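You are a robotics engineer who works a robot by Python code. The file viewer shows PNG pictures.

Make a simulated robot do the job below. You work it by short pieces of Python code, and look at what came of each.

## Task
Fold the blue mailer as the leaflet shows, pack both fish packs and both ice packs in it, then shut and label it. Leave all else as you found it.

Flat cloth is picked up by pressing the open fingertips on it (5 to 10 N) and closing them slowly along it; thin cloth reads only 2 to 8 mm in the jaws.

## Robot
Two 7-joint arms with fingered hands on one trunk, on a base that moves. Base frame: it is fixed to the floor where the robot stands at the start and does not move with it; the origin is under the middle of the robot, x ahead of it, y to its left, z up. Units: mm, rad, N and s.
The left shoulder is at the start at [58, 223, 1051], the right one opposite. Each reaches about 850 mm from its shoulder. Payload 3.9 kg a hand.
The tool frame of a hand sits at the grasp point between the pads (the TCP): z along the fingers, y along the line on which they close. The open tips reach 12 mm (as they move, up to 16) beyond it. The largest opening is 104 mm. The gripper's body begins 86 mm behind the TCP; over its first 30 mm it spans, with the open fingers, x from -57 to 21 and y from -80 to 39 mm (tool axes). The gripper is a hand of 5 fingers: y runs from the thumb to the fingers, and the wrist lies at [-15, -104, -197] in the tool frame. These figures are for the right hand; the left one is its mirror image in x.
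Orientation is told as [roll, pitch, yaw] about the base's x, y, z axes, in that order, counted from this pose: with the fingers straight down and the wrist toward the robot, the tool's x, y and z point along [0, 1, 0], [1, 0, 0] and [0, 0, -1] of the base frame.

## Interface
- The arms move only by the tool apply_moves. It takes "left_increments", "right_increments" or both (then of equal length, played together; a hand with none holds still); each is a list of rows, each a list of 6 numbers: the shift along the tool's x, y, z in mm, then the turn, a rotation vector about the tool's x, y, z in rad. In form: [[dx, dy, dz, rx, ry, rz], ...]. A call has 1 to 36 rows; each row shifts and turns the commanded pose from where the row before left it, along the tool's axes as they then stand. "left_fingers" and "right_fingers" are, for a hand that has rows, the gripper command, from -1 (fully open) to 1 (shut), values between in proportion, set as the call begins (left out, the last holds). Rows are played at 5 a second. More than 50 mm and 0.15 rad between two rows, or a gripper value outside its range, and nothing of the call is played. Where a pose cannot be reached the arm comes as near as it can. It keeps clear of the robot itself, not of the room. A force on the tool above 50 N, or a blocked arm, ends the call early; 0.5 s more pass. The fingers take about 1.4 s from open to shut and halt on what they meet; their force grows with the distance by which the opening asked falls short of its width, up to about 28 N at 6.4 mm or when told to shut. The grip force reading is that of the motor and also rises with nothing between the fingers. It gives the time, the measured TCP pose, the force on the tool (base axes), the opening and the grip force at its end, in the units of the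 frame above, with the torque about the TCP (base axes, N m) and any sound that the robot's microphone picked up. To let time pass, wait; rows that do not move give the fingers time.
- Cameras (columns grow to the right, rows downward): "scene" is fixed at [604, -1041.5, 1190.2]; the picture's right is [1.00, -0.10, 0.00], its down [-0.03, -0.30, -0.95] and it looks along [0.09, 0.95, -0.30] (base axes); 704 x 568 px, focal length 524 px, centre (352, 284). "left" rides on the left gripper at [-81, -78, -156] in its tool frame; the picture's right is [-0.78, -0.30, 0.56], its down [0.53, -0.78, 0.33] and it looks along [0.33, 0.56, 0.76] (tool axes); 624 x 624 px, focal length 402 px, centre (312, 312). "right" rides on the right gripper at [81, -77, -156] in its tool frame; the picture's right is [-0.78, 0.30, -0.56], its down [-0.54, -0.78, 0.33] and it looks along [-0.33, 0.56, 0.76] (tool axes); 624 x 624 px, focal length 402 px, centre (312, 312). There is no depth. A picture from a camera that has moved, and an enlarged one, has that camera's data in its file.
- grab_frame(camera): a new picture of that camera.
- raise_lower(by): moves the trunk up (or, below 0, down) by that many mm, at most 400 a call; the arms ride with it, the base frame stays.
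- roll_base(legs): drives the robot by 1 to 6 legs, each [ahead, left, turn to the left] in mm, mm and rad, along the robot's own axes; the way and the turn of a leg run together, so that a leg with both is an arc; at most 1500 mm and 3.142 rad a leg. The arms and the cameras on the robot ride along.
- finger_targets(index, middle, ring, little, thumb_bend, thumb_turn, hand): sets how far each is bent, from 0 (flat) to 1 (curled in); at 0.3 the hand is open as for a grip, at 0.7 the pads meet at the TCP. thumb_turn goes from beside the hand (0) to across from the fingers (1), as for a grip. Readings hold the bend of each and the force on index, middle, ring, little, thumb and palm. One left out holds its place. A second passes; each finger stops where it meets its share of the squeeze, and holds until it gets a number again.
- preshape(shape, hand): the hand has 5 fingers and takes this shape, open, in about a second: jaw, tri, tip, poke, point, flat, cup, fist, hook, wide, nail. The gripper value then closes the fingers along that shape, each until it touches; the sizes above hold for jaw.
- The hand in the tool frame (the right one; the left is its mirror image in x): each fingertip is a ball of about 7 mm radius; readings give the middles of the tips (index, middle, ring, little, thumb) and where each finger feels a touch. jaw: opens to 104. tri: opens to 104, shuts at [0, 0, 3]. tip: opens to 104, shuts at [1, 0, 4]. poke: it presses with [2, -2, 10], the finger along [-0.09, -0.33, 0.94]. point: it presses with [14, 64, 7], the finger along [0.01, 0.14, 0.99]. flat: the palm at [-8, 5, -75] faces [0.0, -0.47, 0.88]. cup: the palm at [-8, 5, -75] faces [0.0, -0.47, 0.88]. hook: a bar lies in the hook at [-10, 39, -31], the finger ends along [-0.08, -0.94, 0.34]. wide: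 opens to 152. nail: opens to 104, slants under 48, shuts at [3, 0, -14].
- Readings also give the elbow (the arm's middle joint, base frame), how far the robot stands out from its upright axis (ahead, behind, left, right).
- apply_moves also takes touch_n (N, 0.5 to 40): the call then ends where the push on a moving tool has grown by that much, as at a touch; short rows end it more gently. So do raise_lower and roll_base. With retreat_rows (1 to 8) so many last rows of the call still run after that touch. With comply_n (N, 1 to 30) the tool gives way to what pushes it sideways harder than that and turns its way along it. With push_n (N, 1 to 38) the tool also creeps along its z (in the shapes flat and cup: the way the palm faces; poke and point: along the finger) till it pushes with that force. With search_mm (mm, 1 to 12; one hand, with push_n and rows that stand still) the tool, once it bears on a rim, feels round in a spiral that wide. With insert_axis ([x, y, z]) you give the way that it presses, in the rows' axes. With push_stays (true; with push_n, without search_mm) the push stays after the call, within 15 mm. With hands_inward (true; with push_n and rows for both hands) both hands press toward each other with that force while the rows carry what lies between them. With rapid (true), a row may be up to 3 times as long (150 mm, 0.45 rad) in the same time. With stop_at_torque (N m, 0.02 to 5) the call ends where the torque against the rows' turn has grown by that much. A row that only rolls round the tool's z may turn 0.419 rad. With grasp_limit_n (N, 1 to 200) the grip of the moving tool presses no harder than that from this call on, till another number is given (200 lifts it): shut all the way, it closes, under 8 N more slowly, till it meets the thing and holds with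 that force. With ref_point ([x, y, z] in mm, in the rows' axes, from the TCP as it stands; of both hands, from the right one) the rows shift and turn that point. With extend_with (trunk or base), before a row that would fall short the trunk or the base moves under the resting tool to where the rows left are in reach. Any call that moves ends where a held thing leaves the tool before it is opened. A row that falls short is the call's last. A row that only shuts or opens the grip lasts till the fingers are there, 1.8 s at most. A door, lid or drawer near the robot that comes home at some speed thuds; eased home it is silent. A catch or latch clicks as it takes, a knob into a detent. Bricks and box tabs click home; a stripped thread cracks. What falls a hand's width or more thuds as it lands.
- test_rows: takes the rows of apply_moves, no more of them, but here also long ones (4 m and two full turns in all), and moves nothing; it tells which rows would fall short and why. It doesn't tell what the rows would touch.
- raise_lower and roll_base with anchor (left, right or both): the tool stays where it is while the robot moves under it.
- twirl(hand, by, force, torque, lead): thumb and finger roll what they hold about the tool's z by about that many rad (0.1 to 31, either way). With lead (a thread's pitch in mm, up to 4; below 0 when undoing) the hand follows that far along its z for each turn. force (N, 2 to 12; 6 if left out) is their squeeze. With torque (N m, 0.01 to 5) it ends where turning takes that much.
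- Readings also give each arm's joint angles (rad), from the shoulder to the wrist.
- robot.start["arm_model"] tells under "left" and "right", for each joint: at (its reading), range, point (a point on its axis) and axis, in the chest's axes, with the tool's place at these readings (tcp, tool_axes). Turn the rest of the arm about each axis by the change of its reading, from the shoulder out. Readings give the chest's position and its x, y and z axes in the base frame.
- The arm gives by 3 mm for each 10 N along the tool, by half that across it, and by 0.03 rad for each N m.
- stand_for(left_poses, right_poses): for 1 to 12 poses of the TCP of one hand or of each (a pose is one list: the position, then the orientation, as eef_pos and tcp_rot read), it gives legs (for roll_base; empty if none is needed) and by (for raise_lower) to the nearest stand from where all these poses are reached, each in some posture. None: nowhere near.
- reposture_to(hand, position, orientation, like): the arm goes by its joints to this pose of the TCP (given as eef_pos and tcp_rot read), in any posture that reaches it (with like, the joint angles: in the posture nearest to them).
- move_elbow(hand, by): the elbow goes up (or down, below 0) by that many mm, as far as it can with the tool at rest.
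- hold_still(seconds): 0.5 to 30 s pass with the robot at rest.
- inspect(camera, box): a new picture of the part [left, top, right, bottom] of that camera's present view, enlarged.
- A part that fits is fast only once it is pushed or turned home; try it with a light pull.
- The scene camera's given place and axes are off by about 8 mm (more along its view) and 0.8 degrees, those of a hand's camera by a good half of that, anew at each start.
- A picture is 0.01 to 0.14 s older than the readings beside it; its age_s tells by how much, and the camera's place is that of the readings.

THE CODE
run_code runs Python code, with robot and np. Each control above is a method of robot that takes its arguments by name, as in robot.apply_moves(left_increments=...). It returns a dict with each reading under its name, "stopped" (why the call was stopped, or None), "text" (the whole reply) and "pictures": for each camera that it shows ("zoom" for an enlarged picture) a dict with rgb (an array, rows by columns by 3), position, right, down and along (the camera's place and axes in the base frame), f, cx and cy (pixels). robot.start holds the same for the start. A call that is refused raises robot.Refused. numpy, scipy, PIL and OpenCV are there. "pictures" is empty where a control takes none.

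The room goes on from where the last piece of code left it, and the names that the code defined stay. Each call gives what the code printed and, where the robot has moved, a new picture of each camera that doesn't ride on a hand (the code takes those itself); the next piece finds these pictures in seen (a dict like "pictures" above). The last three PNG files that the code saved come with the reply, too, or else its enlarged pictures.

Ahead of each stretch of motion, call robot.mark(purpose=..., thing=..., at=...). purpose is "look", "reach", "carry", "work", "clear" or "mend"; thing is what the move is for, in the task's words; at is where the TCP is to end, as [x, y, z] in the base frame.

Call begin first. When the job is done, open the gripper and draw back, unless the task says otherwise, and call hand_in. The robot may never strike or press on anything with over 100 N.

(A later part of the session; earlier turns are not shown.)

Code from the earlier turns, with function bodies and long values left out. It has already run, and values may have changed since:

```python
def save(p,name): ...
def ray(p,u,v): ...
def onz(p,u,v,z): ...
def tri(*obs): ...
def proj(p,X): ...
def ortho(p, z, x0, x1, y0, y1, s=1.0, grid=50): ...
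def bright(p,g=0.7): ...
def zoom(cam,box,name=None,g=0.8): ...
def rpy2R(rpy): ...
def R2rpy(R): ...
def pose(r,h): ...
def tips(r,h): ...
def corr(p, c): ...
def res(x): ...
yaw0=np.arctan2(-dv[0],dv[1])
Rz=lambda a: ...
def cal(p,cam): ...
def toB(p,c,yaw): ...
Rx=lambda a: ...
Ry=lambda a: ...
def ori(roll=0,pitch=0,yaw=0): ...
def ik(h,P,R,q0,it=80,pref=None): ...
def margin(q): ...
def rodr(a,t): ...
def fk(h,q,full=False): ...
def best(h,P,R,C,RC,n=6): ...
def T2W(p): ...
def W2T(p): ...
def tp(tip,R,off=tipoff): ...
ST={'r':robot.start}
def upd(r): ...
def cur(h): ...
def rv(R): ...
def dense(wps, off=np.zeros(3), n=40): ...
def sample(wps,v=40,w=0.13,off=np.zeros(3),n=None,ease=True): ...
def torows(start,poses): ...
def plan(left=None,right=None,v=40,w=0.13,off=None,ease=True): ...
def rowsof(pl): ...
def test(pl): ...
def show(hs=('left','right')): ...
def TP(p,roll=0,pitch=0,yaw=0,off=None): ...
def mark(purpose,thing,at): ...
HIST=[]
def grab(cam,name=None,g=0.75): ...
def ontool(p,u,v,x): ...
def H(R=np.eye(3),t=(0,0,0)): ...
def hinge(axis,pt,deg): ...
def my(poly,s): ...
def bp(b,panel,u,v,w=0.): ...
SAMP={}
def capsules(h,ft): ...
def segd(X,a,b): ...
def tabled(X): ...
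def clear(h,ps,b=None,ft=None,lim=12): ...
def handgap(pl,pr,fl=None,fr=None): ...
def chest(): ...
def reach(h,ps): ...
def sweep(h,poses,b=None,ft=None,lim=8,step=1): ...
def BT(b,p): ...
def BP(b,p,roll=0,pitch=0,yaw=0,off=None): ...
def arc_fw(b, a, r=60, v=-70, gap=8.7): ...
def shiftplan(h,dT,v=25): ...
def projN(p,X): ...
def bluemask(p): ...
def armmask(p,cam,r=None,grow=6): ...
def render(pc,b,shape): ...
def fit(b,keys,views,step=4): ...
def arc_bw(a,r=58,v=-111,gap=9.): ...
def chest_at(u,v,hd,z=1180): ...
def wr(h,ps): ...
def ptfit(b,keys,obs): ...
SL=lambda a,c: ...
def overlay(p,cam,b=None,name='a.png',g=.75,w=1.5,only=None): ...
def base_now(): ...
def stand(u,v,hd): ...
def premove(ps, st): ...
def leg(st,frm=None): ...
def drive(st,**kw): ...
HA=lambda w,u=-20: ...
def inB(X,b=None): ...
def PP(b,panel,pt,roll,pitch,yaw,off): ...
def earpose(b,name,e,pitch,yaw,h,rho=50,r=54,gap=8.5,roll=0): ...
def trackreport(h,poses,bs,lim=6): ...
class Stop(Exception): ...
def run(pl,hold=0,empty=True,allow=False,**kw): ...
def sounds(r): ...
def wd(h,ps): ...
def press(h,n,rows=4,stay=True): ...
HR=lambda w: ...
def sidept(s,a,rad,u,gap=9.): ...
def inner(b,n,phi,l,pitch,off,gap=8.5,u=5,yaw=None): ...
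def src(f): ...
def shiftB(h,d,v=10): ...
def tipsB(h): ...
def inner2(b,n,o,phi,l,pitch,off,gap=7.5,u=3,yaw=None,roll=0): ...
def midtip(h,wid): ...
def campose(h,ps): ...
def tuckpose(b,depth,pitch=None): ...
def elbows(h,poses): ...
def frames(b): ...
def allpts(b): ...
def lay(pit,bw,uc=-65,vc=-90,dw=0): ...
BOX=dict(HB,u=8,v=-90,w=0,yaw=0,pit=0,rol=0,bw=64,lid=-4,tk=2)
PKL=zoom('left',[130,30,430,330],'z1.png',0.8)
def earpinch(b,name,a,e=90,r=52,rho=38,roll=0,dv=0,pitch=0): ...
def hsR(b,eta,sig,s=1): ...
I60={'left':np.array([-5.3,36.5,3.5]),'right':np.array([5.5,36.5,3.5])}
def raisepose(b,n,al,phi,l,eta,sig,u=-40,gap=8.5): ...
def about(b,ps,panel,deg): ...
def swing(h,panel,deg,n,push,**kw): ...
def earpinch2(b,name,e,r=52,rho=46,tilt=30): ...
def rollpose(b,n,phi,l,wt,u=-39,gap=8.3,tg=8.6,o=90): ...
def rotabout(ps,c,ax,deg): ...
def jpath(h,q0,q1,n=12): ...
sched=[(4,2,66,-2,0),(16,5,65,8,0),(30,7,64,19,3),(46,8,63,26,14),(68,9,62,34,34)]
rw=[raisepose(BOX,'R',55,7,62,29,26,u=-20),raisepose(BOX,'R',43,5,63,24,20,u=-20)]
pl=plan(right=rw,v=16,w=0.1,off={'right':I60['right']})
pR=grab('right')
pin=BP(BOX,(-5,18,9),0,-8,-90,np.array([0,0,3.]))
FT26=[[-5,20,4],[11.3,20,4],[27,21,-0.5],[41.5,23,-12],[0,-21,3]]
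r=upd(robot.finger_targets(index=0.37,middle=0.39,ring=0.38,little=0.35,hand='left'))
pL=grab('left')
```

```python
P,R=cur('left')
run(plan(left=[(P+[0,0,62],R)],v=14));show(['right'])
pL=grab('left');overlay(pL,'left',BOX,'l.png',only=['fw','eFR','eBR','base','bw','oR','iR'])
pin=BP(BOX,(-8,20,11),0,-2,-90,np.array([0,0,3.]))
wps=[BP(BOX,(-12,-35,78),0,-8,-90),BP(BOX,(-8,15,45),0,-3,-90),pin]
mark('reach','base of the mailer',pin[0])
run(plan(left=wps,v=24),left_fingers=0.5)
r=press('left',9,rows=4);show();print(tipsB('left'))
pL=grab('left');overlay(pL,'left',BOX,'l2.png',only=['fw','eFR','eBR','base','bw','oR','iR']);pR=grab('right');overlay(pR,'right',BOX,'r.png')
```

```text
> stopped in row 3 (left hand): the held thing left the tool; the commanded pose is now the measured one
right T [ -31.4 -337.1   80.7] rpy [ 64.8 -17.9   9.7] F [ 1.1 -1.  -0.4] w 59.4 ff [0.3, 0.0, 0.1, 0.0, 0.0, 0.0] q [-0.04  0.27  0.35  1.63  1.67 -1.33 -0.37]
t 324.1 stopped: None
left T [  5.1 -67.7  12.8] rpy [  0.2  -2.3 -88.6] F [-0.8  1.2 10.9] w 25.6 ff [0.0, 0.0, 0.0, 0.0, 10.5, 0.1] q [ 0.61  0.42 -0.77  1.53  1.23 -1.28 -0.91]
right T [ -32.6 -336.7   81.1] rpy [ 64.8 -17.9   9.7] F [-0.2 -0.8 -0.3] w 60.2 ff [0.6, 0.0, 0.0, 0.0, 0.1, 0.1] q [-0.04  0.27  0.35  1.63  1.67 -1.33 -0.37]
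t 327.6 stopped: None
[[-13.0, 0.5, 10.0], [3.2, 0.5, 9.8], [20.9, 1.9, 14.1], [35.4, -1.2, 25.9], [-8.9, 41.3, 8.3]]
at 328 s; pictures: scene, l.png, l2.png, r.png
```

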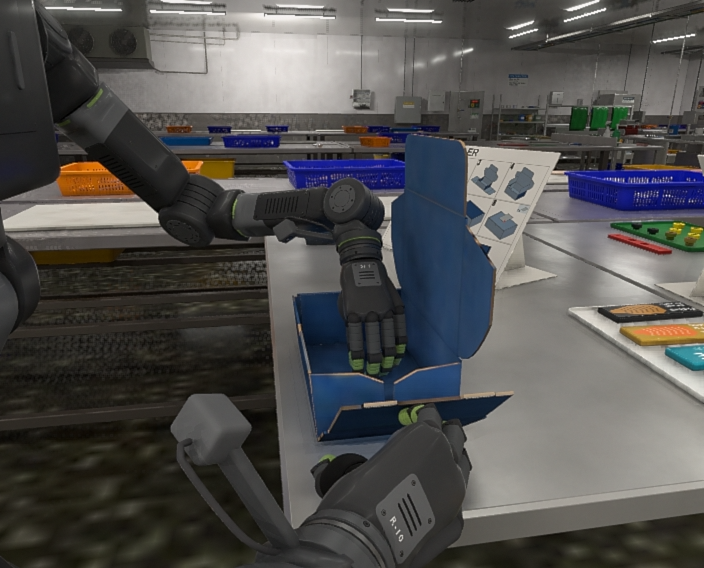

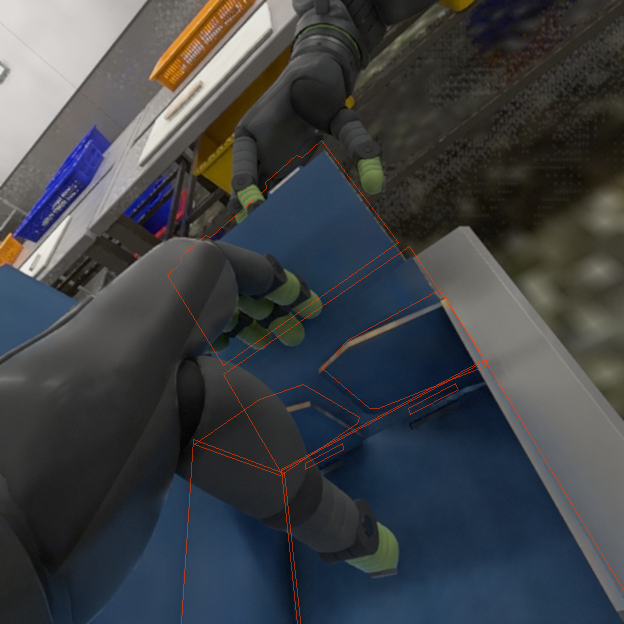

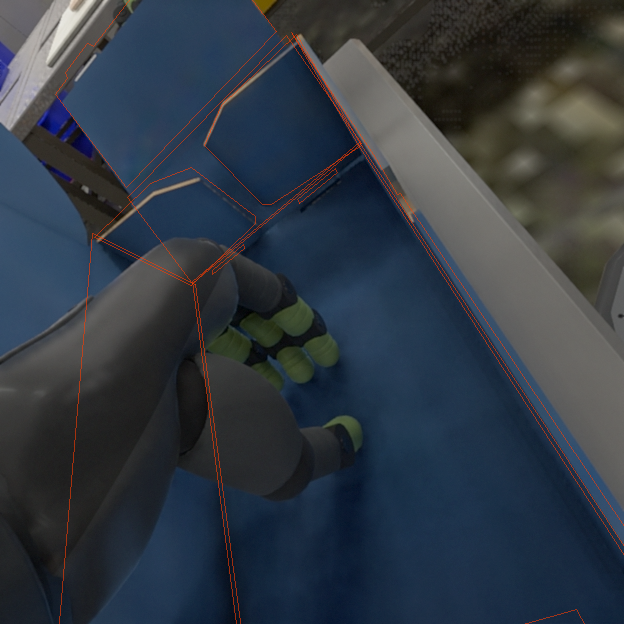

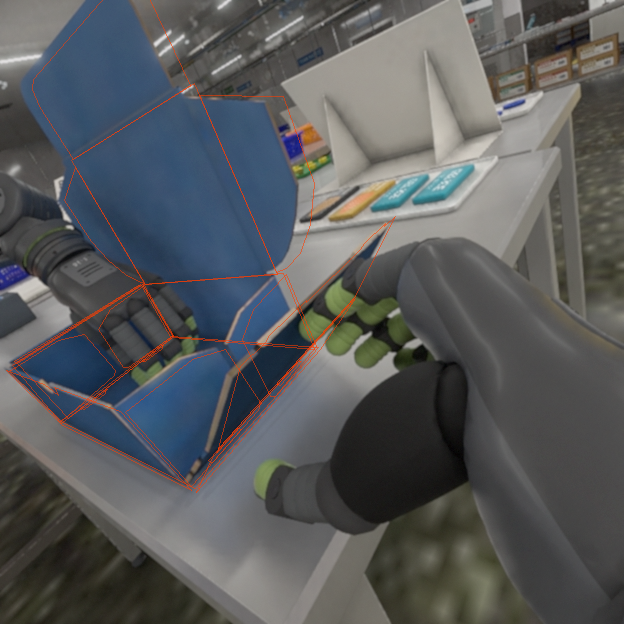

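```python
ps=seen['scene']
obs=[(pL,'left','base',(-42.3,-120.6,1.5),(320,195)),(pL,'left','fw',(-160.5,-124,0),(300,37)),(pL,'left','bw',(161,-124,0),(96,238)),(pL,'left','eFR',(-143,-199.5,0),(206,145)),(pL,'left','eBR',(143,-199.5,0),(199,180)),(ps,'scene','bw',(161,-124,0),(461,362)),(ps,'scene','fw',(-160.5,124,0),(293,296)),(ps,'scene','base',(-80,-127.5,0),(319,440)),(pR,'right','base',(-80,-127.5,-1.5),(189,485)),(pR,'right','fw',(-160.5,-124,0),(112,407))]
b=ptfit(BOX,['u','v','yaw','fw','bw','eFR','eBR'],obs);BOX.update(b);BOX['lid']=2
sched=[(56,5,62,30,40),(71,6,61,39,66),(86,8,60,48,90),(91,22,58,49,90),(91,42,54,50,90),(91,62,50,51,90),(91,84,45,52,90)]
rw=[raisepose(BOX,'R',*s_,u=-28,gap=8.2) for s_ in sched]
pl=plan(right=rw,v=12,w=0.11,off={'right':I60['right']});print(len(pl['right']),robot.test_rows(**rowsof(pl))['text'][:80])
print(min(handgap(cur('left'),p) for p in pl['right']),clear('right',rw[-1],dict(BOX,oR=91,iR=84),None,lim=14),clear('left',cur('left'),dict(BOX,oR=91,iR=90),None,lim=25))
```

```text
ptfit {'u': 16.0, 'v': -79.5, 'yaw': 0.1, 'fw': 84.7, 'bw': 91.2, 'eFR': 80.9, 'eBR': 88.3} [ 1.  1.  1.  0. -2.  2.  0.  0.  2. -0.  1. -0.  2. -0. -0.  1.  1.  2.  2.  2.]
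20 every row is in reach
right fingertips at the last pose, as now bent (base frame
(45.1, 'middle1', 'middle3') {'thumb3-eFR': -4.4, 'middle3-iR': -1.0, 'index3-iR': -0.5, 'ring3-iR': 3.2, 'thumb3-oR': 3.2, 'thumb2-eFR': 8.7} {'thumb3-base': 0.5, 'middle3-base': 3.1, 'index3-base': 3.2, 'thumb3-table': 3.3, 'middle3-table': 5.8, 'index3-table': 6.0, 'ring3-base': 7.5, 'middle1-iR': 9.6, 'ring3-table': 10.1, 'ring1-iR': 11.8, 'index1-iR': 12.6, 'little1-iR': 15.4, 'wrist-dL': 16.6, 'wrist-lid': 17.0, 'middle2-base': 17.0, 'thumb2-base': 17.3, 'index2-base': 17.5, 'palm-iR': 18.6, 'little3-base': 19.2, 'middle2-table': 19.8, 'thumb2-table': 20.1, 'index2-table': 20.3, 'little2-iR': 20.3, 'ring2-base': 20.4, 'little3-table': 21.9, 'wrist-tk': 22.2, 'ring2-table': 23.1, 'ring2-iR': 24.8}
at 328 s; pictures: scene
```

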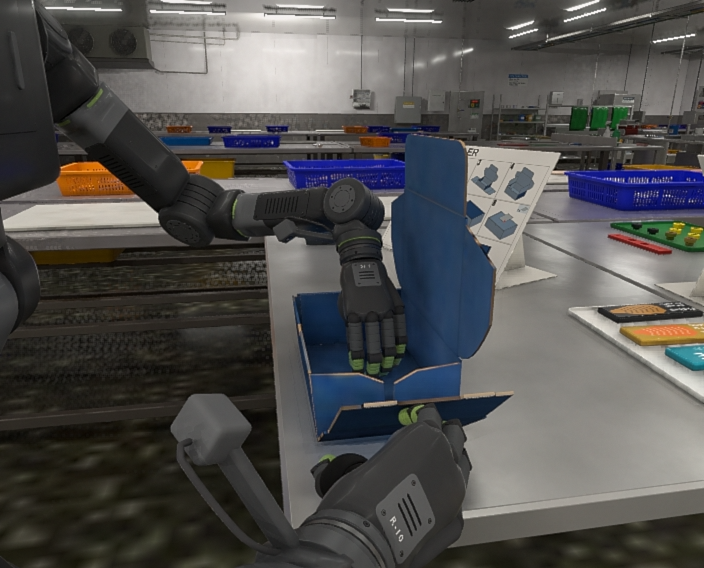

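```python
mark('work','right inner wall of the mailer',rw[-1][0])
run(plan(right=rw[:3],v=14,w=0.11,off={'right':I60['right']}));show(['right'])
run(plan(right=rw[3:],v=8,w=0.11,off={'right':I60['right']}));show();print(tipsB('right'))
BOX.update(oR=91,iR=84,eFR=90,eBR=90)
pL=grab('left');overlay(pL,'left',BOX,'l.png',only=['fw','eFR','eBR','base','bw','oR','iR']);pR=grab('right');overlay(pR,'right',BOX,'r.png',only=['fw','base','bw','oR','iR'])
```

```text
right T [  -6.2 -247.3  121.9] rpy [  0.2 -41.9  90.1] F [ 0.1 -0.7  0.1] w 59.8 ff [0.6, 0.0, 0.0, 0.1, 0.0, 0.0] q [ 0.35  0.29  0.03  1.5   1.67 -1.68 -1.29]
t 330.6 stopped: None
left T [  4.8 -67.8  12.3] rpy [  0.1  -1.9 -88.5] F [-2.7  0.2  8.4] w 27.1 ff [0.1, 0.0, 0.0, 0.0, 8.4, 0.0] q [ 0.61  0.42 -0.77  1.54  1.23 -1.28 -0.91]
right T [  -6.4 -189.    75.1] rpy [ -0.1 -38.4  90.2] F [-0.5 -0.2  1. ] w 60.8 ff [0.1, 2.1, 0.0, 0.0, 0.1, 0.1] q [ 0.32  0.24 -0.13  1.48  1.57 -1.52 -1.35]
t 333.5 stopped: None
[[-28.4, -78.2, 94.8], [-11.8, -77.2, 95.6], [5.3, -80.2, 98.1], [19.5, -86.2, 109.0], [-22.4, -136.6, 49.1]]
at 334 s; pictures: scene, l.png, r.png
```

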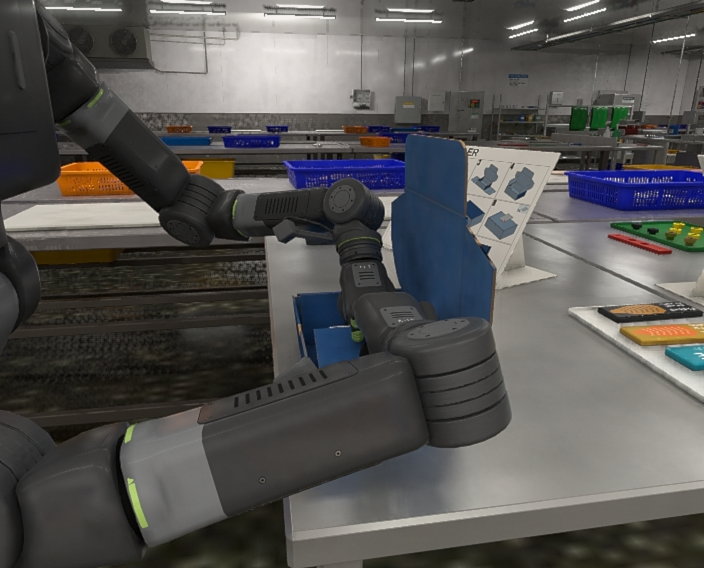

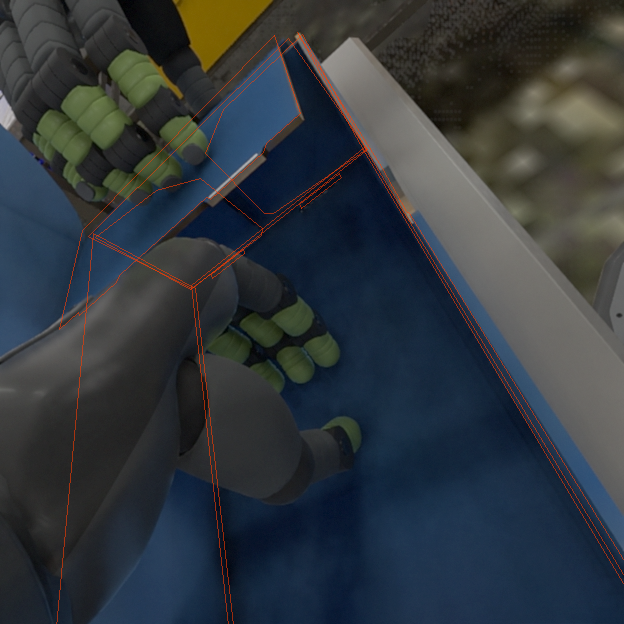

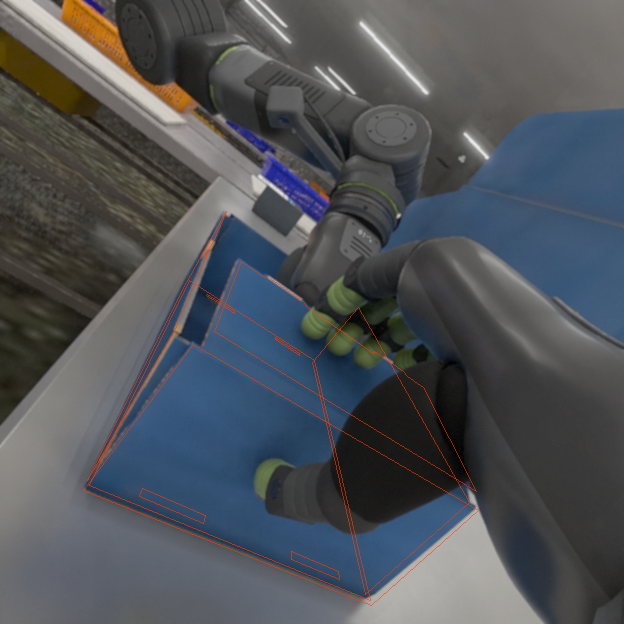

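```python
for a in ((112,47,44),(137,56,32),(157,66,21)):
    p_,op,pit=rollpose(BOX,'R',*a,u=-22,tg=9.5);print(a,inB(p_[0]),round(op,1),round(pit,1))
    run(plan(right=[p_],v=5,w=0.06,ease=False),right_fingers=float(1-op/52),grasp_limit_n=200);show(['right'])
print(tipsB('right'))
pL=grab('left');overlay(pL,'left',dict(BOX,iR=157),'l.png',only=['fw','base','bw','oR','iR'])
```

```text
(112, 47, 44) [ -22.  -109.2   61.9] 51.3 -27.5
right T [  -5.8 -190.    63.9] rpy [ -0.3 -27.2  89.9] F [-0.6 -0.2  5.5] w 46.4 ff [2.0, 1.3, 0.5, 0.0, 3.8, 0.1] q [ 0.35  0.27 -0.22  1.56  1.42 -1.5  -1.23]
t 335.1 stopped: None
(137, 56, 32) [ -22.  -109.2   43.3] 45.2 -16.4
  > stopped in row 5 (right hand): the held thing left the tool; the commanded pose is now the measured one
right T [  -6.7 -188.3   45.8] rpy [  0.  -17.2  90. ] F [0.6 1.2 0.8] w 46.9 ff [0.7, 1.2, 0.0, 0.0, 0.0, 0.0] q [ 0.39  0.29 -0.31  1.58  1.28 -1.5  -1.15]
t 336.8 stopped: stopped in row 5 (right hand): the held thing left the tool; the commanded pose is now the measured one
(157, 66, 21) [ -22.  -113.5   26.6] 33.4 -6.2
right T [  -5.2 -193.8   25.7] rpy [ 0.3 -5.9 90. ] F [-1.1 -2.1  0.8] w 34.7 ff [1.9, 0.3, 0.0, 0.0, 3.7, 0.0] q [ 0.44  0.3  -0.42  1.58  1.12 -1.52 -1.06]
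t 338.2 stopped: None
[[-27.6, -91.4, 25.7], [-10.5, -88.2, 25.1], [5.3, -89.4, 27.7], [21.1, -92.1, 40.0], [-22.3, -132.8, 21.5]]
at 338 s; pictures: scene, l.png
```

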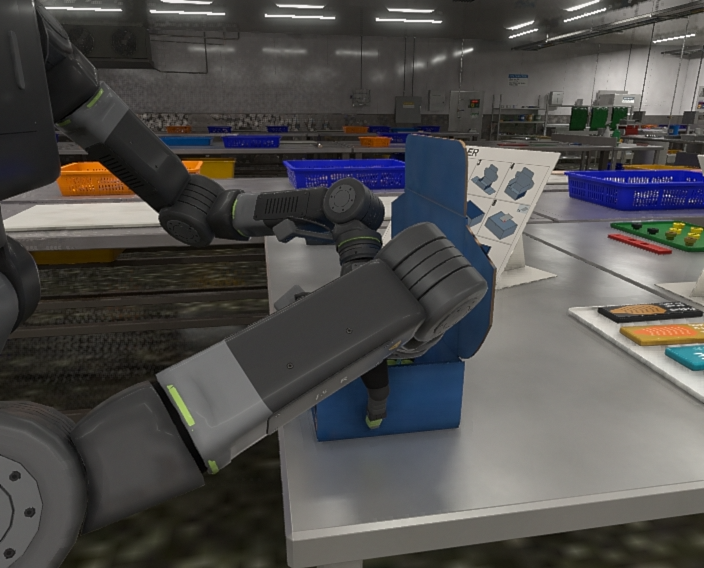

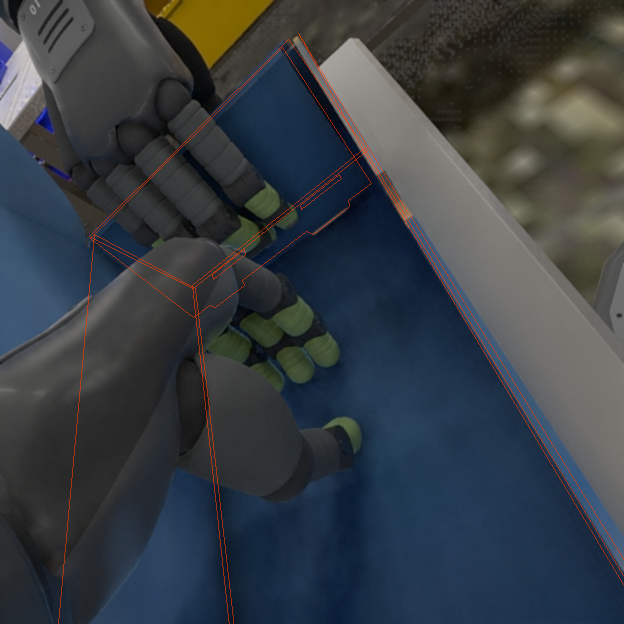

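```python
p5=BP(BOX,(-22,-120,21),0,2,90,np.array([0,0,3.]))
r=run(plan(right=[p5],v=2,w=0.035,ease=False),right_fingers=1.0,hold=6);show();print(tipsB('right'),ST['r']['right_finger_force'])
z1=zoom('left',[270,140,380,250],'z1.png',0.5)
```

```text
left T [  5.4 -68.3  12.9] rpy [  0.1  -2.  -88.7] F [-1.4  0.8 10.1] w 26.4 ff [0.1, 0.1, 0.0, 0.0, 9.4, 0.1] q [ 0.61  0.42 -0.77  1.54  1.23 -1.28 -0.91]
right T [  -3.7 -201.7   25.3] rpy [ 0.   1.8 89.8] F [-0.1 -3.7  1.3] w 16.6 ff [10.8, 3.8, 0.1, 0.0, 18.8, 0.2] q [ 0.48  0.3  -0.48  1.61  1.02 -1.57 -0.98]
t 341.1 stopped: None
[[-25.3, -110.2, 22.3], [-9.1, -109.4, 24.7], [7.5, -106.9, 25.9], [23.6, -106.7, 37.0], [-20.4, -128.3, 26.1]] 28.1
at 341 s; pictures: scene, z1.png
```

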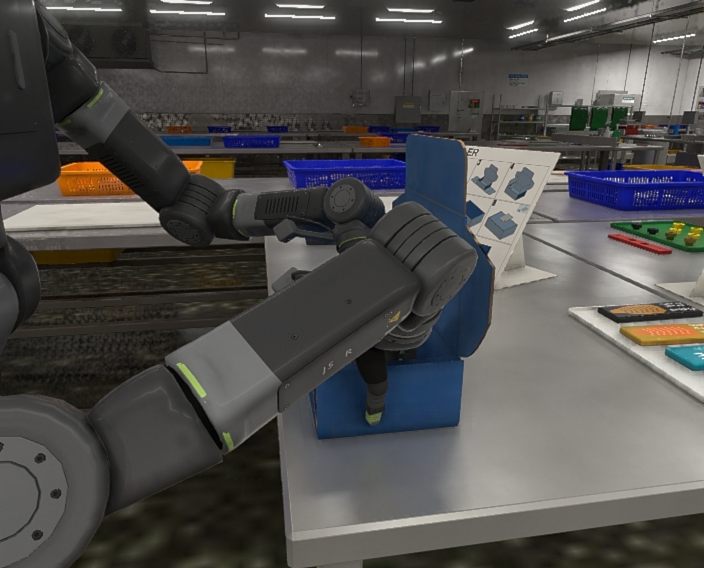

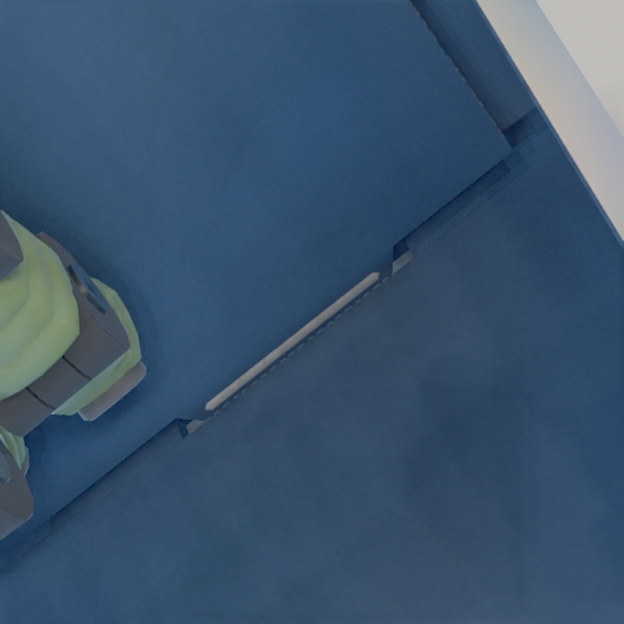

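```python
r=upd(robot.apply_moves(right_increments=[[0]*6],right_fingers=0.5));sounds(r);show(['right'])
z1=zoom('left',[270,140,380,250],'z1.png',0.5)
if max(r['right_finger forces'][:4])<0.6:
    hv=BP(BOX,(-12,-119.5,103),0,12,90,np.array([-4,6,4.]))
    P,R=cur('right')
    pl=plan(right=[(P+[0,0,66],R),hv],v=25,w=0.1);run(pl)
    r=upd(robot.apply_moves(right_increments=[[0]*6],right_fingers=1.0));sounds(r);show();print(tipsB('right'))
    pR=grab('right');overlay(pR,'right',dict(BOX,iR=180,oR=90),'r.png',only=['fw','base','bw','oR','iR']);z2=zoom('right',[124,280,324,480],'z2.png',0.6)
```

```text
> heard: click, click
right T [  -3.7 -201.7   23.7] rpy [-0.   1.8 90. ] F [0.1 0.3 0.6] w 25.3 ff [0.0, 0.1, 0.0, 0.0, 0.1, 0.0] q [ 0.48  0.3  -0.48  1.61  1.02 -1.57 -0.98]
t 343.5 stopped: None
left T [  6.  -65.8  13.9] rpy [  0.1  -1.9 -88.7] F [ 0.   2.7 10.5] w 26.2 ff [0.0, 0.1, 0.0, 0.1, 9.6, 0.0] q [ 0.61  0.42 -0.77  1.54  1.23 -1.28 -0.91]
right T [  -1.5 -202.   107.8] rpy [-0.1 11.9 90.4] F [-1.   0.4 -0.6] w 0.1 ff [0.0, 0.1, 0.1, 0.1, 0.1, 0.0] q [ 0.69  0.32 -0.6   1.72  1.03 -1.78 -0.73]
t 346.8 stopped: None
[[-24.9, -119.7, 102.8], [-7.2, -120.0, 103.8], [10.5, -118.4, 107.4], [25.0, -114.1, 118.9], [-16.4, -125.7, 106.7]]
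at 347 s; pictures: scene, z1.png, r.png, z2.png
```

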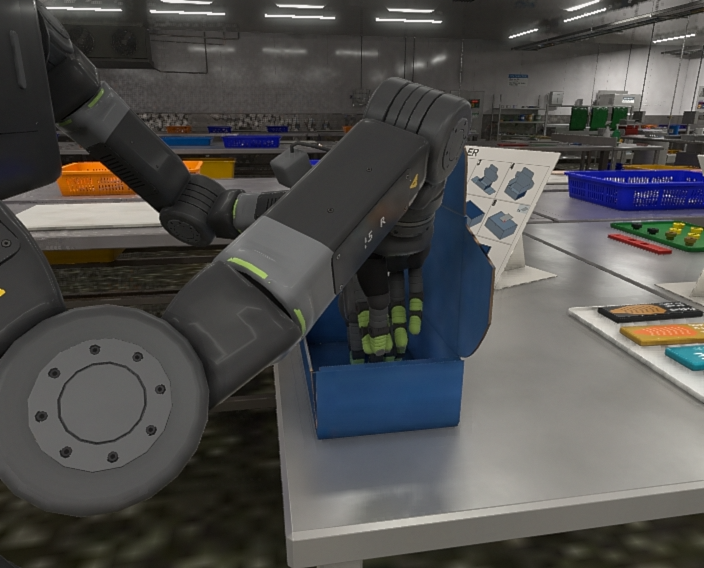

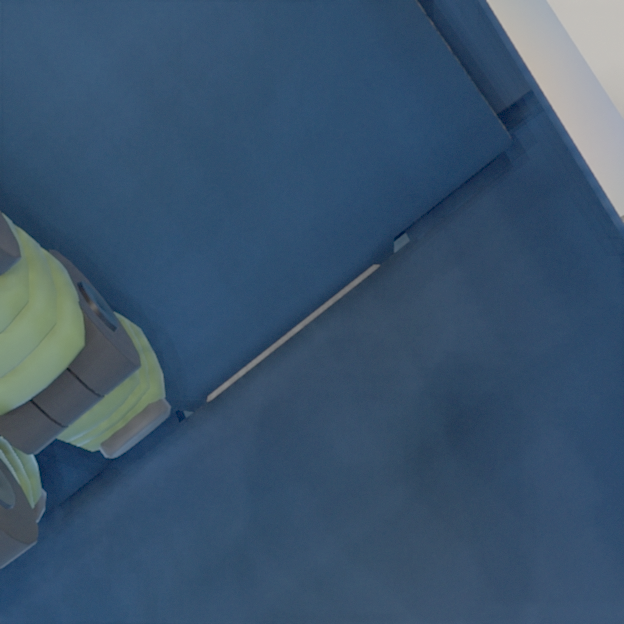

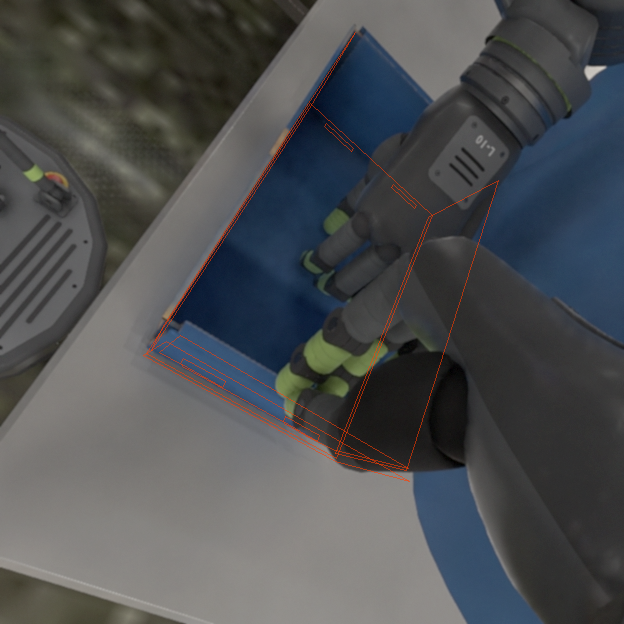

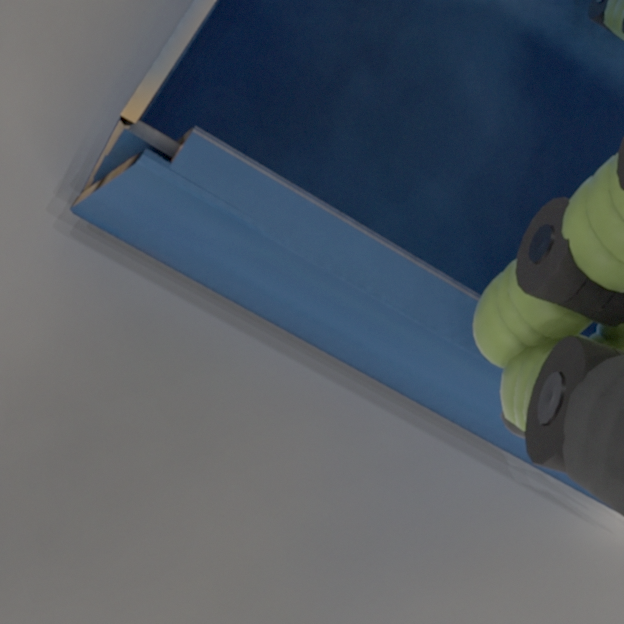

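```python
c1=cal(z2,'right')
rid=inB(onz(c1,195,128,853.2+82));print(rid,inB(onz(c1,480,296,853.2+82)),inB(onz(c1,148,150,853.2+80)),inB(onz(c1,71,208,853.2-3)))
dv=(inB(onz(c1,480,296,853.2+82))[1]-1.8)-(-119.8)
print(dv)
run(shiftB('right',(0,float(np.clip(dv,-6,6)),-10),v=5))
r=press('right',20,rows=8,stay=False);show();print(tipsB('right'))
z1=zoom('left',[270,140,380,250],'z1.png',0.5)
```

```text
[ -78.8 -116.3   82. ] [ -25.6 -115.7   82. ] [ -82.7 -122.4   80. ] [ -82.5 -123.1   -3. ]
2.299999999999997
left T [  3.8 -66.3  13.3] rpy [  0.3  -2.  -88.8] F [ 1.2  1.2 10.8] w 26.7 ff [0.0, 0.1, 0.0, 0.1, 10.3, 0.0] q [ 0.61  0.42 -0.77  1.53  1.23 -1.27 -0.92]
right T [  -1.6 -197.1   91.1] rpy [-0.3 11.5 90.6] F [-5.   1.8 20.8] w 0.1 ff [0.1, 0.0, 0.0, 0.0, 0.1, 0.0] q [ 0.67  0.31 -0.62  1.69  1.01 -1.73 -0.76]
t 350.0 stopped: None
[[-23.5, -118.4, 88.2], [-6.6, -113.8, 87.8], [10.5, -113.4, 90.9], [24.9, -109.0, 102.5], [-15.8, -116.5, 90.7]]
at 350 s; pictures: scene, z1.png
```

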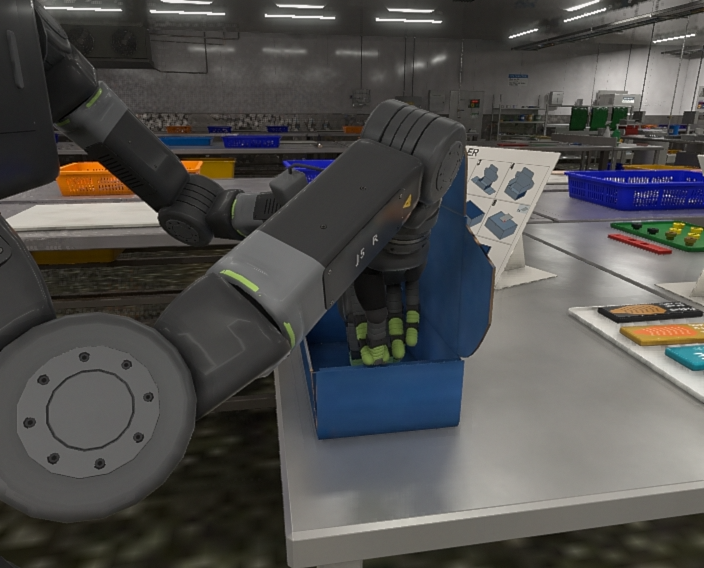

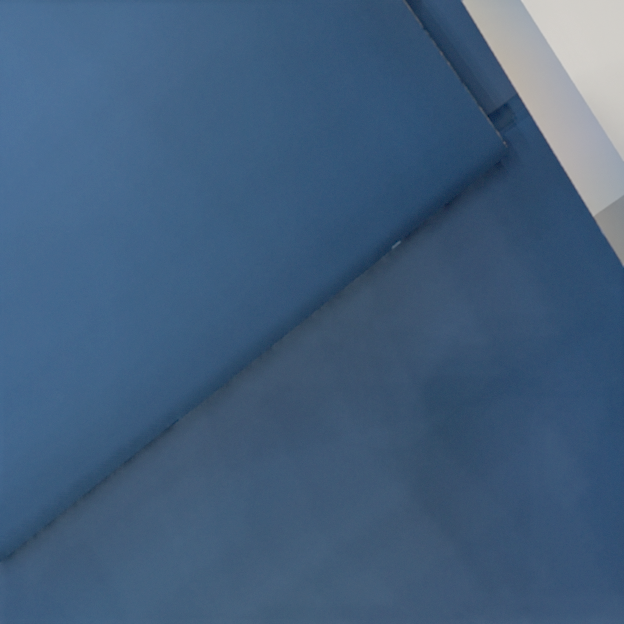

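```python
BOX.update(u=15,v=-76,yaw=0.2,oR=90,iR=180,oL=90,iL=180,fw=87,bw=90,lid=2,tk=1,eFL=90,eFR=90,eBL=90,eBR=90)
LEGS=[(-60,-293),(615,-298),(708,-251)]
def armcaps(h,ps=None,ft=None,elbow=None):
    P,R=ps or cur(h);C,RC=chest()
    o=[(n,P+R@a,P+R@c,r) for n,a,c,r in capsules(h,ST['r'][h+'_fingertips'] if ft is None else ft)]
    e=np.array(ST['r'][h+'_elbow']) if elbow is None else elbow;sh=C+RC@np.array([39,225 if h=='left' else -221,0])
    return o+[('fore',e,o[0][1],50),('upper',sh,e,58)]
def checkdrive(stands,caps,b=None):
    b=b or BOX;Fm=frames(b);X=np.vstack([(SAMP[n]@Fm[n].T)[:,:3] for n in SAMP])[::3]
    p0,h0=base_now();frm=(p0,h0);worst={}
    for k,st in enumerate(stands):
        a,l,dh=leg(st,frm);p,h=frm[0].copy(),frm[1]
        for i in range(20):
            p=p+Rz(h+dh/40)@np.array([a,l,0])/20;h+=dh/20;Q=Rz(h-h0)
            for n,c1,c2,r in caps:
                d=segd(X,p+Q@(c1-p0),p+Q@(c2-p0)).min()-r
                if d<worst.get('box',(999,))[0]:worst['box']=(round(d),n,k,i)
            d=min(np.hypot(*(W2T(p)[:2]-np.array(L))) for L in LEGS)
            if d<worst.get('leg',(9999,))[0]:worst['leg']=(round(d),k,i)
        frm=stand(*st)
    print(worst)
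STT=(500,-645,90)
upL=BP(BOX,(-25,95,150),0,-5,-75);upR=BP(BOX,(-25,-190,150),0,-5,75)
P,R=cur('left');Pr,Rr=cur('right')
pl=plan(left=[(P+[0,0,70],R),upL],right=[(Pr+[0,0,25],Rr),upR],v=30);print(robot.test_rows(**rowsof(pl))['text'][:80])
sweep('left',pl['left'][1:],BOX,None,lim=15);sweep('right',pl['right'][1:],BOX,None,lim=15)
caps=armcaps('left',upL,None,T2W((-300,280,230)))+armcaps('right',upR,None,T2W((-300,-560,230)))
checkdrive([(-470,-680,10),(-60,-830,50),(470,-790,90),STT],caps)
```

```text
every row is in reach
left fingertips at the last pose, as now bent (base frame)
 clearance left {}
 clearance right {}
{'box': (47, 'palm', 0, 0), 'leg': (366, 3, 19)}
at 350 s; pictures: scene
```

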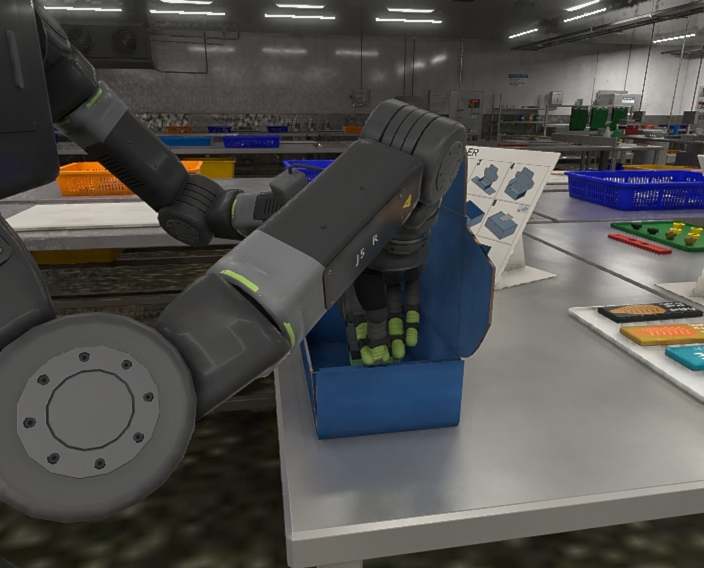

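```python
upR=BP(BOX,(-30,-140,150),0,-5,70);upL=BP(BOX,(-30,110,150),0,-5,-70)
pl=plan(left=[(P+[0,0,70],R),upL],right=[(Pr+[0,0,25],Rr),upR],v=30)
mark('clear','blue mailer',upL[0])
run(pl,left_fingers=-0.3,right_fingers=-0.3);show()
pL=grab('left','l.png',0.55);pR=grab('right','r.png',0.55)
old=[p for c,t,p in HIST if c=='left' and abs(t-212)<1][0];oldR=[p for c,t,p in HIST if c=='right' and abs(t-320)<0.6][0]
print('easel top right',W2T(tri((cal(old,'left'),291,126),(cal(oldR,'right'),461,0))[0]).round(0),'base corner',W2T(onz(cal(PKL,'left'),265,55,852)).round(0))
```

```text
left T [-15.8  33.1 143. ] rpy [ -0.5  -5.1 -69.7] F [-0.3  0.1 -0.2] w 68.6 ff [0.1, 0.1, 0.0, 0.1, 0.1, 0.1] q [ 0.54  0.75 -0.49  1.97  1.34 -1.35 -0.48]
right T [ -13.  -219.4  140.2] rpy [ 0.2 -4.1 70.1] F [ 0.7  0.2 -0.3] w 66.8 ff [0.0, 0.0, 0.1, 0.1, 0.0, 0.1] q [ 0.48  0.4  -0.35  1.97  1.06 -1.61 -0.48]
t 352.8 stopped: None
easel top right [ 752. -188.  256.] base corner [ 694. -187.   -1.]
at 353 s; pictures: scene, l.png, r.png
```

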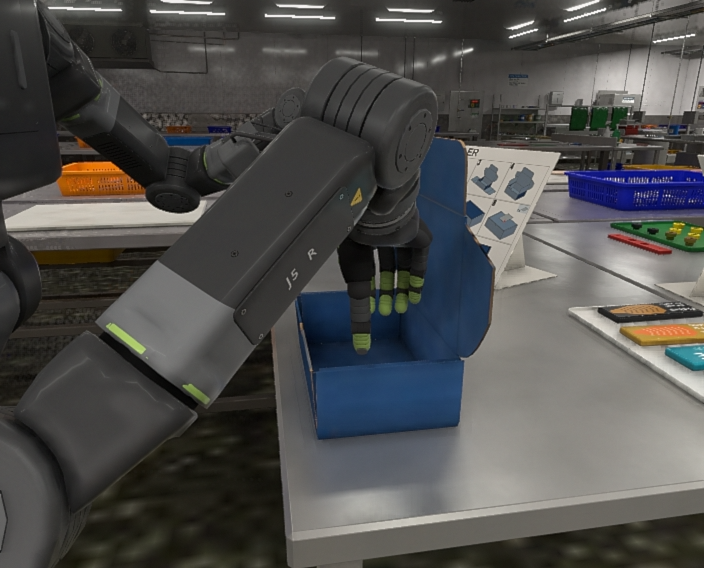

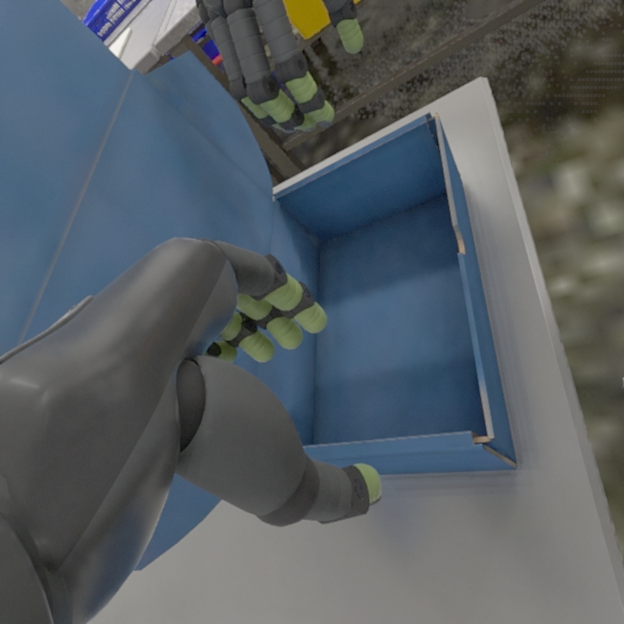

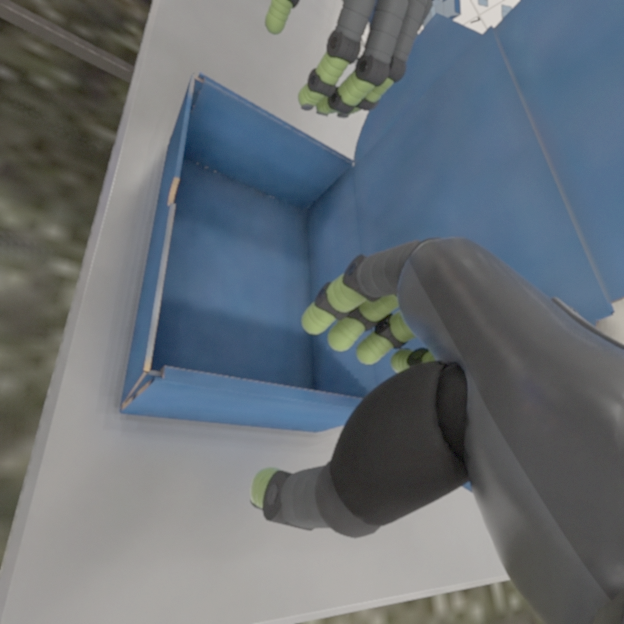

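```python
STT=(470,-632,90);route=[(-470,-680,10),(-60,-830,50),(440,-790,90),STT]
mark('reach','fish packs',T2W((526,-22,60)))
r=upd(robot.raise_lower(by=-130,anchor='both'));sounds(r);show();print(ST['r']['chest position'],W2T(np.array(r['left_elbow'])),W2T(np.array(r['right_elbow'])))
checkdrive(route,armcaps('left')+armcaps('right'))
def legsof(route):
    frm=base_now();o=[]
    for st in route: o.append(leg(st,frm));frm=stand(*st)
    return o
print(np.round(legsof(route),2))
```

```text
left T [-16.9  34.  143.4] rpy [ -0.5  -5.1 -69.7] F [ 0.1  0.2 -0.3] w 68.6 ff [0.1, 0.0, 0.0, 0.0, 0.0, 0.0] q [ 0.88  0.74 -0.4   2.08  1.51 -1.6  -0.23]
right T [ -13.8 -220.1  140.4] rpy [ 0.1 -4.2 70. ] F [ 0.3 -0.5  0.2] w 66.8 ff [0.1, 0.0, 0.0, 0.0, 0.0, 0.0] q [ 0.83  0.35 -0.28  2.08  1.22 -1.9  -0.2 ]
t 355.5 stopped: None
[250.0, -487.7, 1142.0] [-198.37166724  320.33971818  134.4       ] [-163.26931171 -452.37448166   79.5       ]
{'box': (25, 'fore', 3, 19), 'leg': (364, 3, 19)}
[[ -97.94 -554.64    0.17]
 [ 285.84 -341.8     0.7 ]
 [ 212.89 -465.56    0.7 ]
 [ 158.    -30.      0.  ]]
at 355 s; pictures: scene
```

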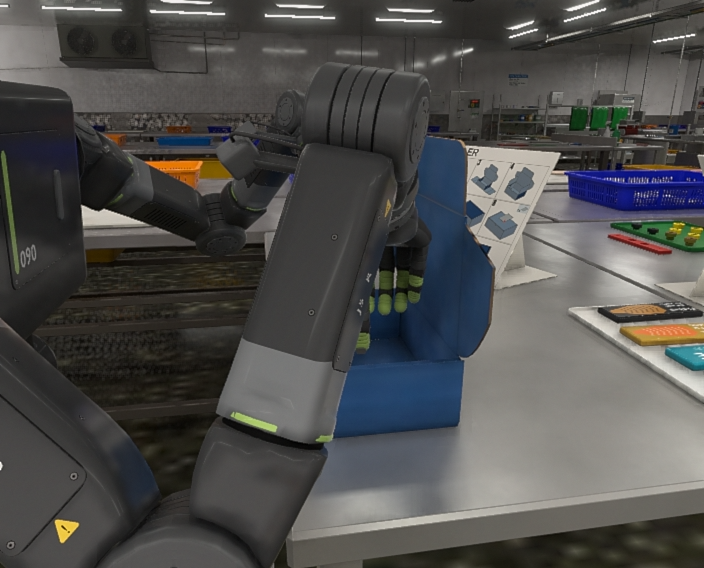

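```python
STT=(530,-645,90);route=[(-470,-680,10),(-60,-830,50),(480,-790,90),STT]
checkdrive(route,armcaps('left')+armcaps('right'))
def drives(route,**kw):
    r=upd(robot.roll_base(legs=legsof(route),**kw));sounds(r);p,h=base_now();print('base T',W2T(p)[:2].round(1),np.rad2deg(h-yaw0).round(1));return r
drives(route);show()
pL=grab('left','l.png',0.7);pR=grab('right','r.png',0.7)
```

```text
{'box': (49, 'little1', 0, 0), 'leg': (357, 3, 19)}
base T [ 534.3 -629.4] 90.0
left T [ 380.9 -221.   142.5] rpy [-0.6 -5.1 20.2] F [-0.6  0.9  0.7] w 68.6 ff [0.0, 0.0, 0.0, 0.0, 0.0, 0.0] q [ 0.88  0.74 -0.4   2.08  1.51 -1.6  -0.23]
right T [ 635.4 -218.1  138.5] rpy [  0.3  -4.  159.9] F [-0.6 -0.2  1.4] w 66.8 ff [0.1, 0.1, 0.1, 0.1, 0.0, 0.1] q [ 0.83  0.35 -0.28  2.08  1.22 -1.9  -0.2 ]
t 365.2 stopped: None
at 365 s; pictures: scene, l.png, r.png
```

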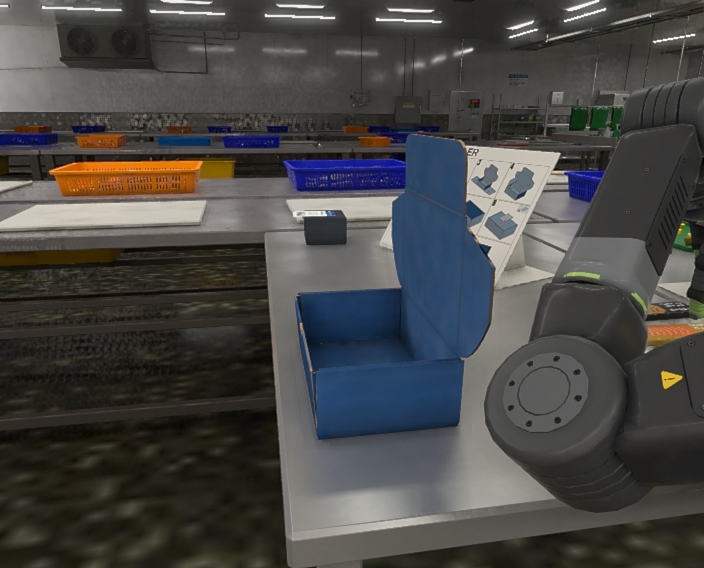

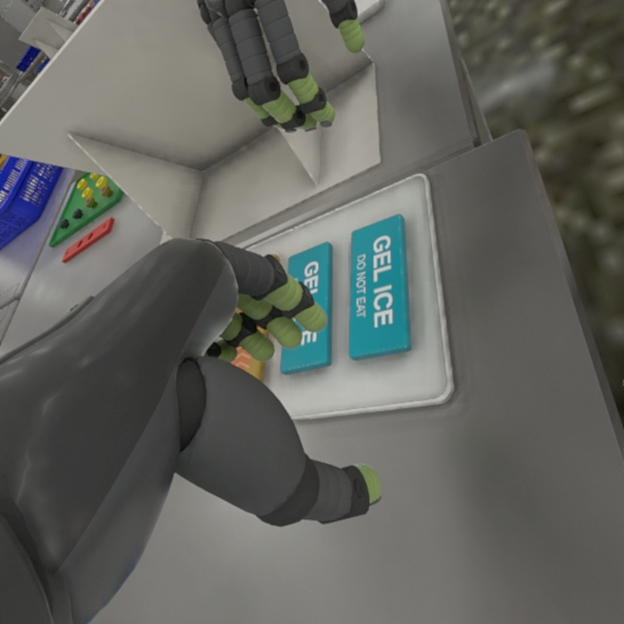

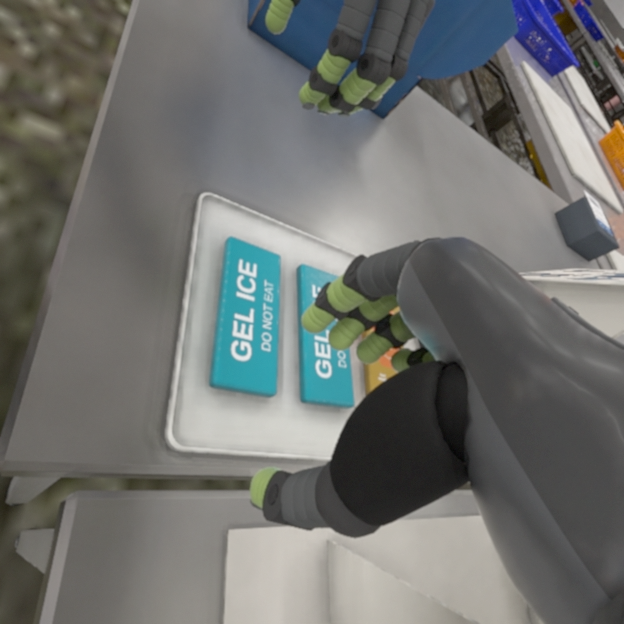

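```python
cL,cR=cal(pL,'left'),cal(pR,'right')
for n,a,c in (('i1 far-near',(402,214),(210,385)),('i1 far-left',(352,231),(276,395)),('i1 near-left',(350,357),(280,256)),('i1 near-right',(411,347),(229,236)),('tray',(423,173),(167,447)),('tray',(453,398),(201,192))):
    x,e=tri((cL,*a),(cR,*c));print(n,W2T(x).round(1),e)
hovL=TP((526,-22,75),0,0,90);waitR=TP((690,-270,150),0,-5,125)
pl=plan(left=[hovL],right=[waitR],v=35);print(robot.test_rows(**rowsof(pl))['text'][:80],min(handgap(a,b_) for a,b_ in zip(pl['left'],pl['right'])))
mark('reach','salmon pack',T2W((526,-22,10)))
run(pl,left_fingers=-0.25);show();print(W2T(np.array(ST['r']['left_elbow'])),ST['r']['left_fingertips'])
pL=grab('left','l.png',0.7)
```

```text
i1 far-near [ 593.4 -212.9    8.1] [0.7, 0.7]
i1 far-left [ 594.2 -158.7   11.2] [0.2, 0.2]
i1 near-left [ 456.5 -155.8   10.4] [0.0, 0.0]
i1 near-right [ 454.9 -210.1    9.5] [1.1, 1.1]
tray [ 638.5 -236.5    3.8] [1.2, 1.2]
tray [ 411.5 -237.3    3.3] [0.2, 0.2]
every row is in reach
left fingertips at the last pose, as now bent (base frame) (86.0, 'cam', 'middle1')
left T [525.9 -20.9  75.7] rpy [ 0.   0.  89.8] F [ 0.7 -0.2 -0.1] w 65.3 ff [0.0, 0.0, 0.0, 0.0, 0.0, 0.0] q [ 1.16  0.1  -0.86  1.38  0.39 -1.62  0.8 ]
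right T [ 689.5 -273.2  150.2] rpy [  0.1  -5.2 125. ] F [-0.  -0.4 -1. ] w 66.8 ff [0.0, 0.0, 0.0, 0.0, 0.1, 0.0] q [ 0.85  0.8  -0.4   2.49  1.15 -1.72  0.56]
t 368.6 stopped: None
[ 296.37232568 -302.55063451  152.1       ] [[-6.2, 40.1, 4.6], [11.4, 38.9, 5.0], [28.5, 40.6, 1.3], [42.5, 41.4, -13.0], [-0.1, -41.2, 3.3]]
at 369 s; pictures: scene, l.png
```

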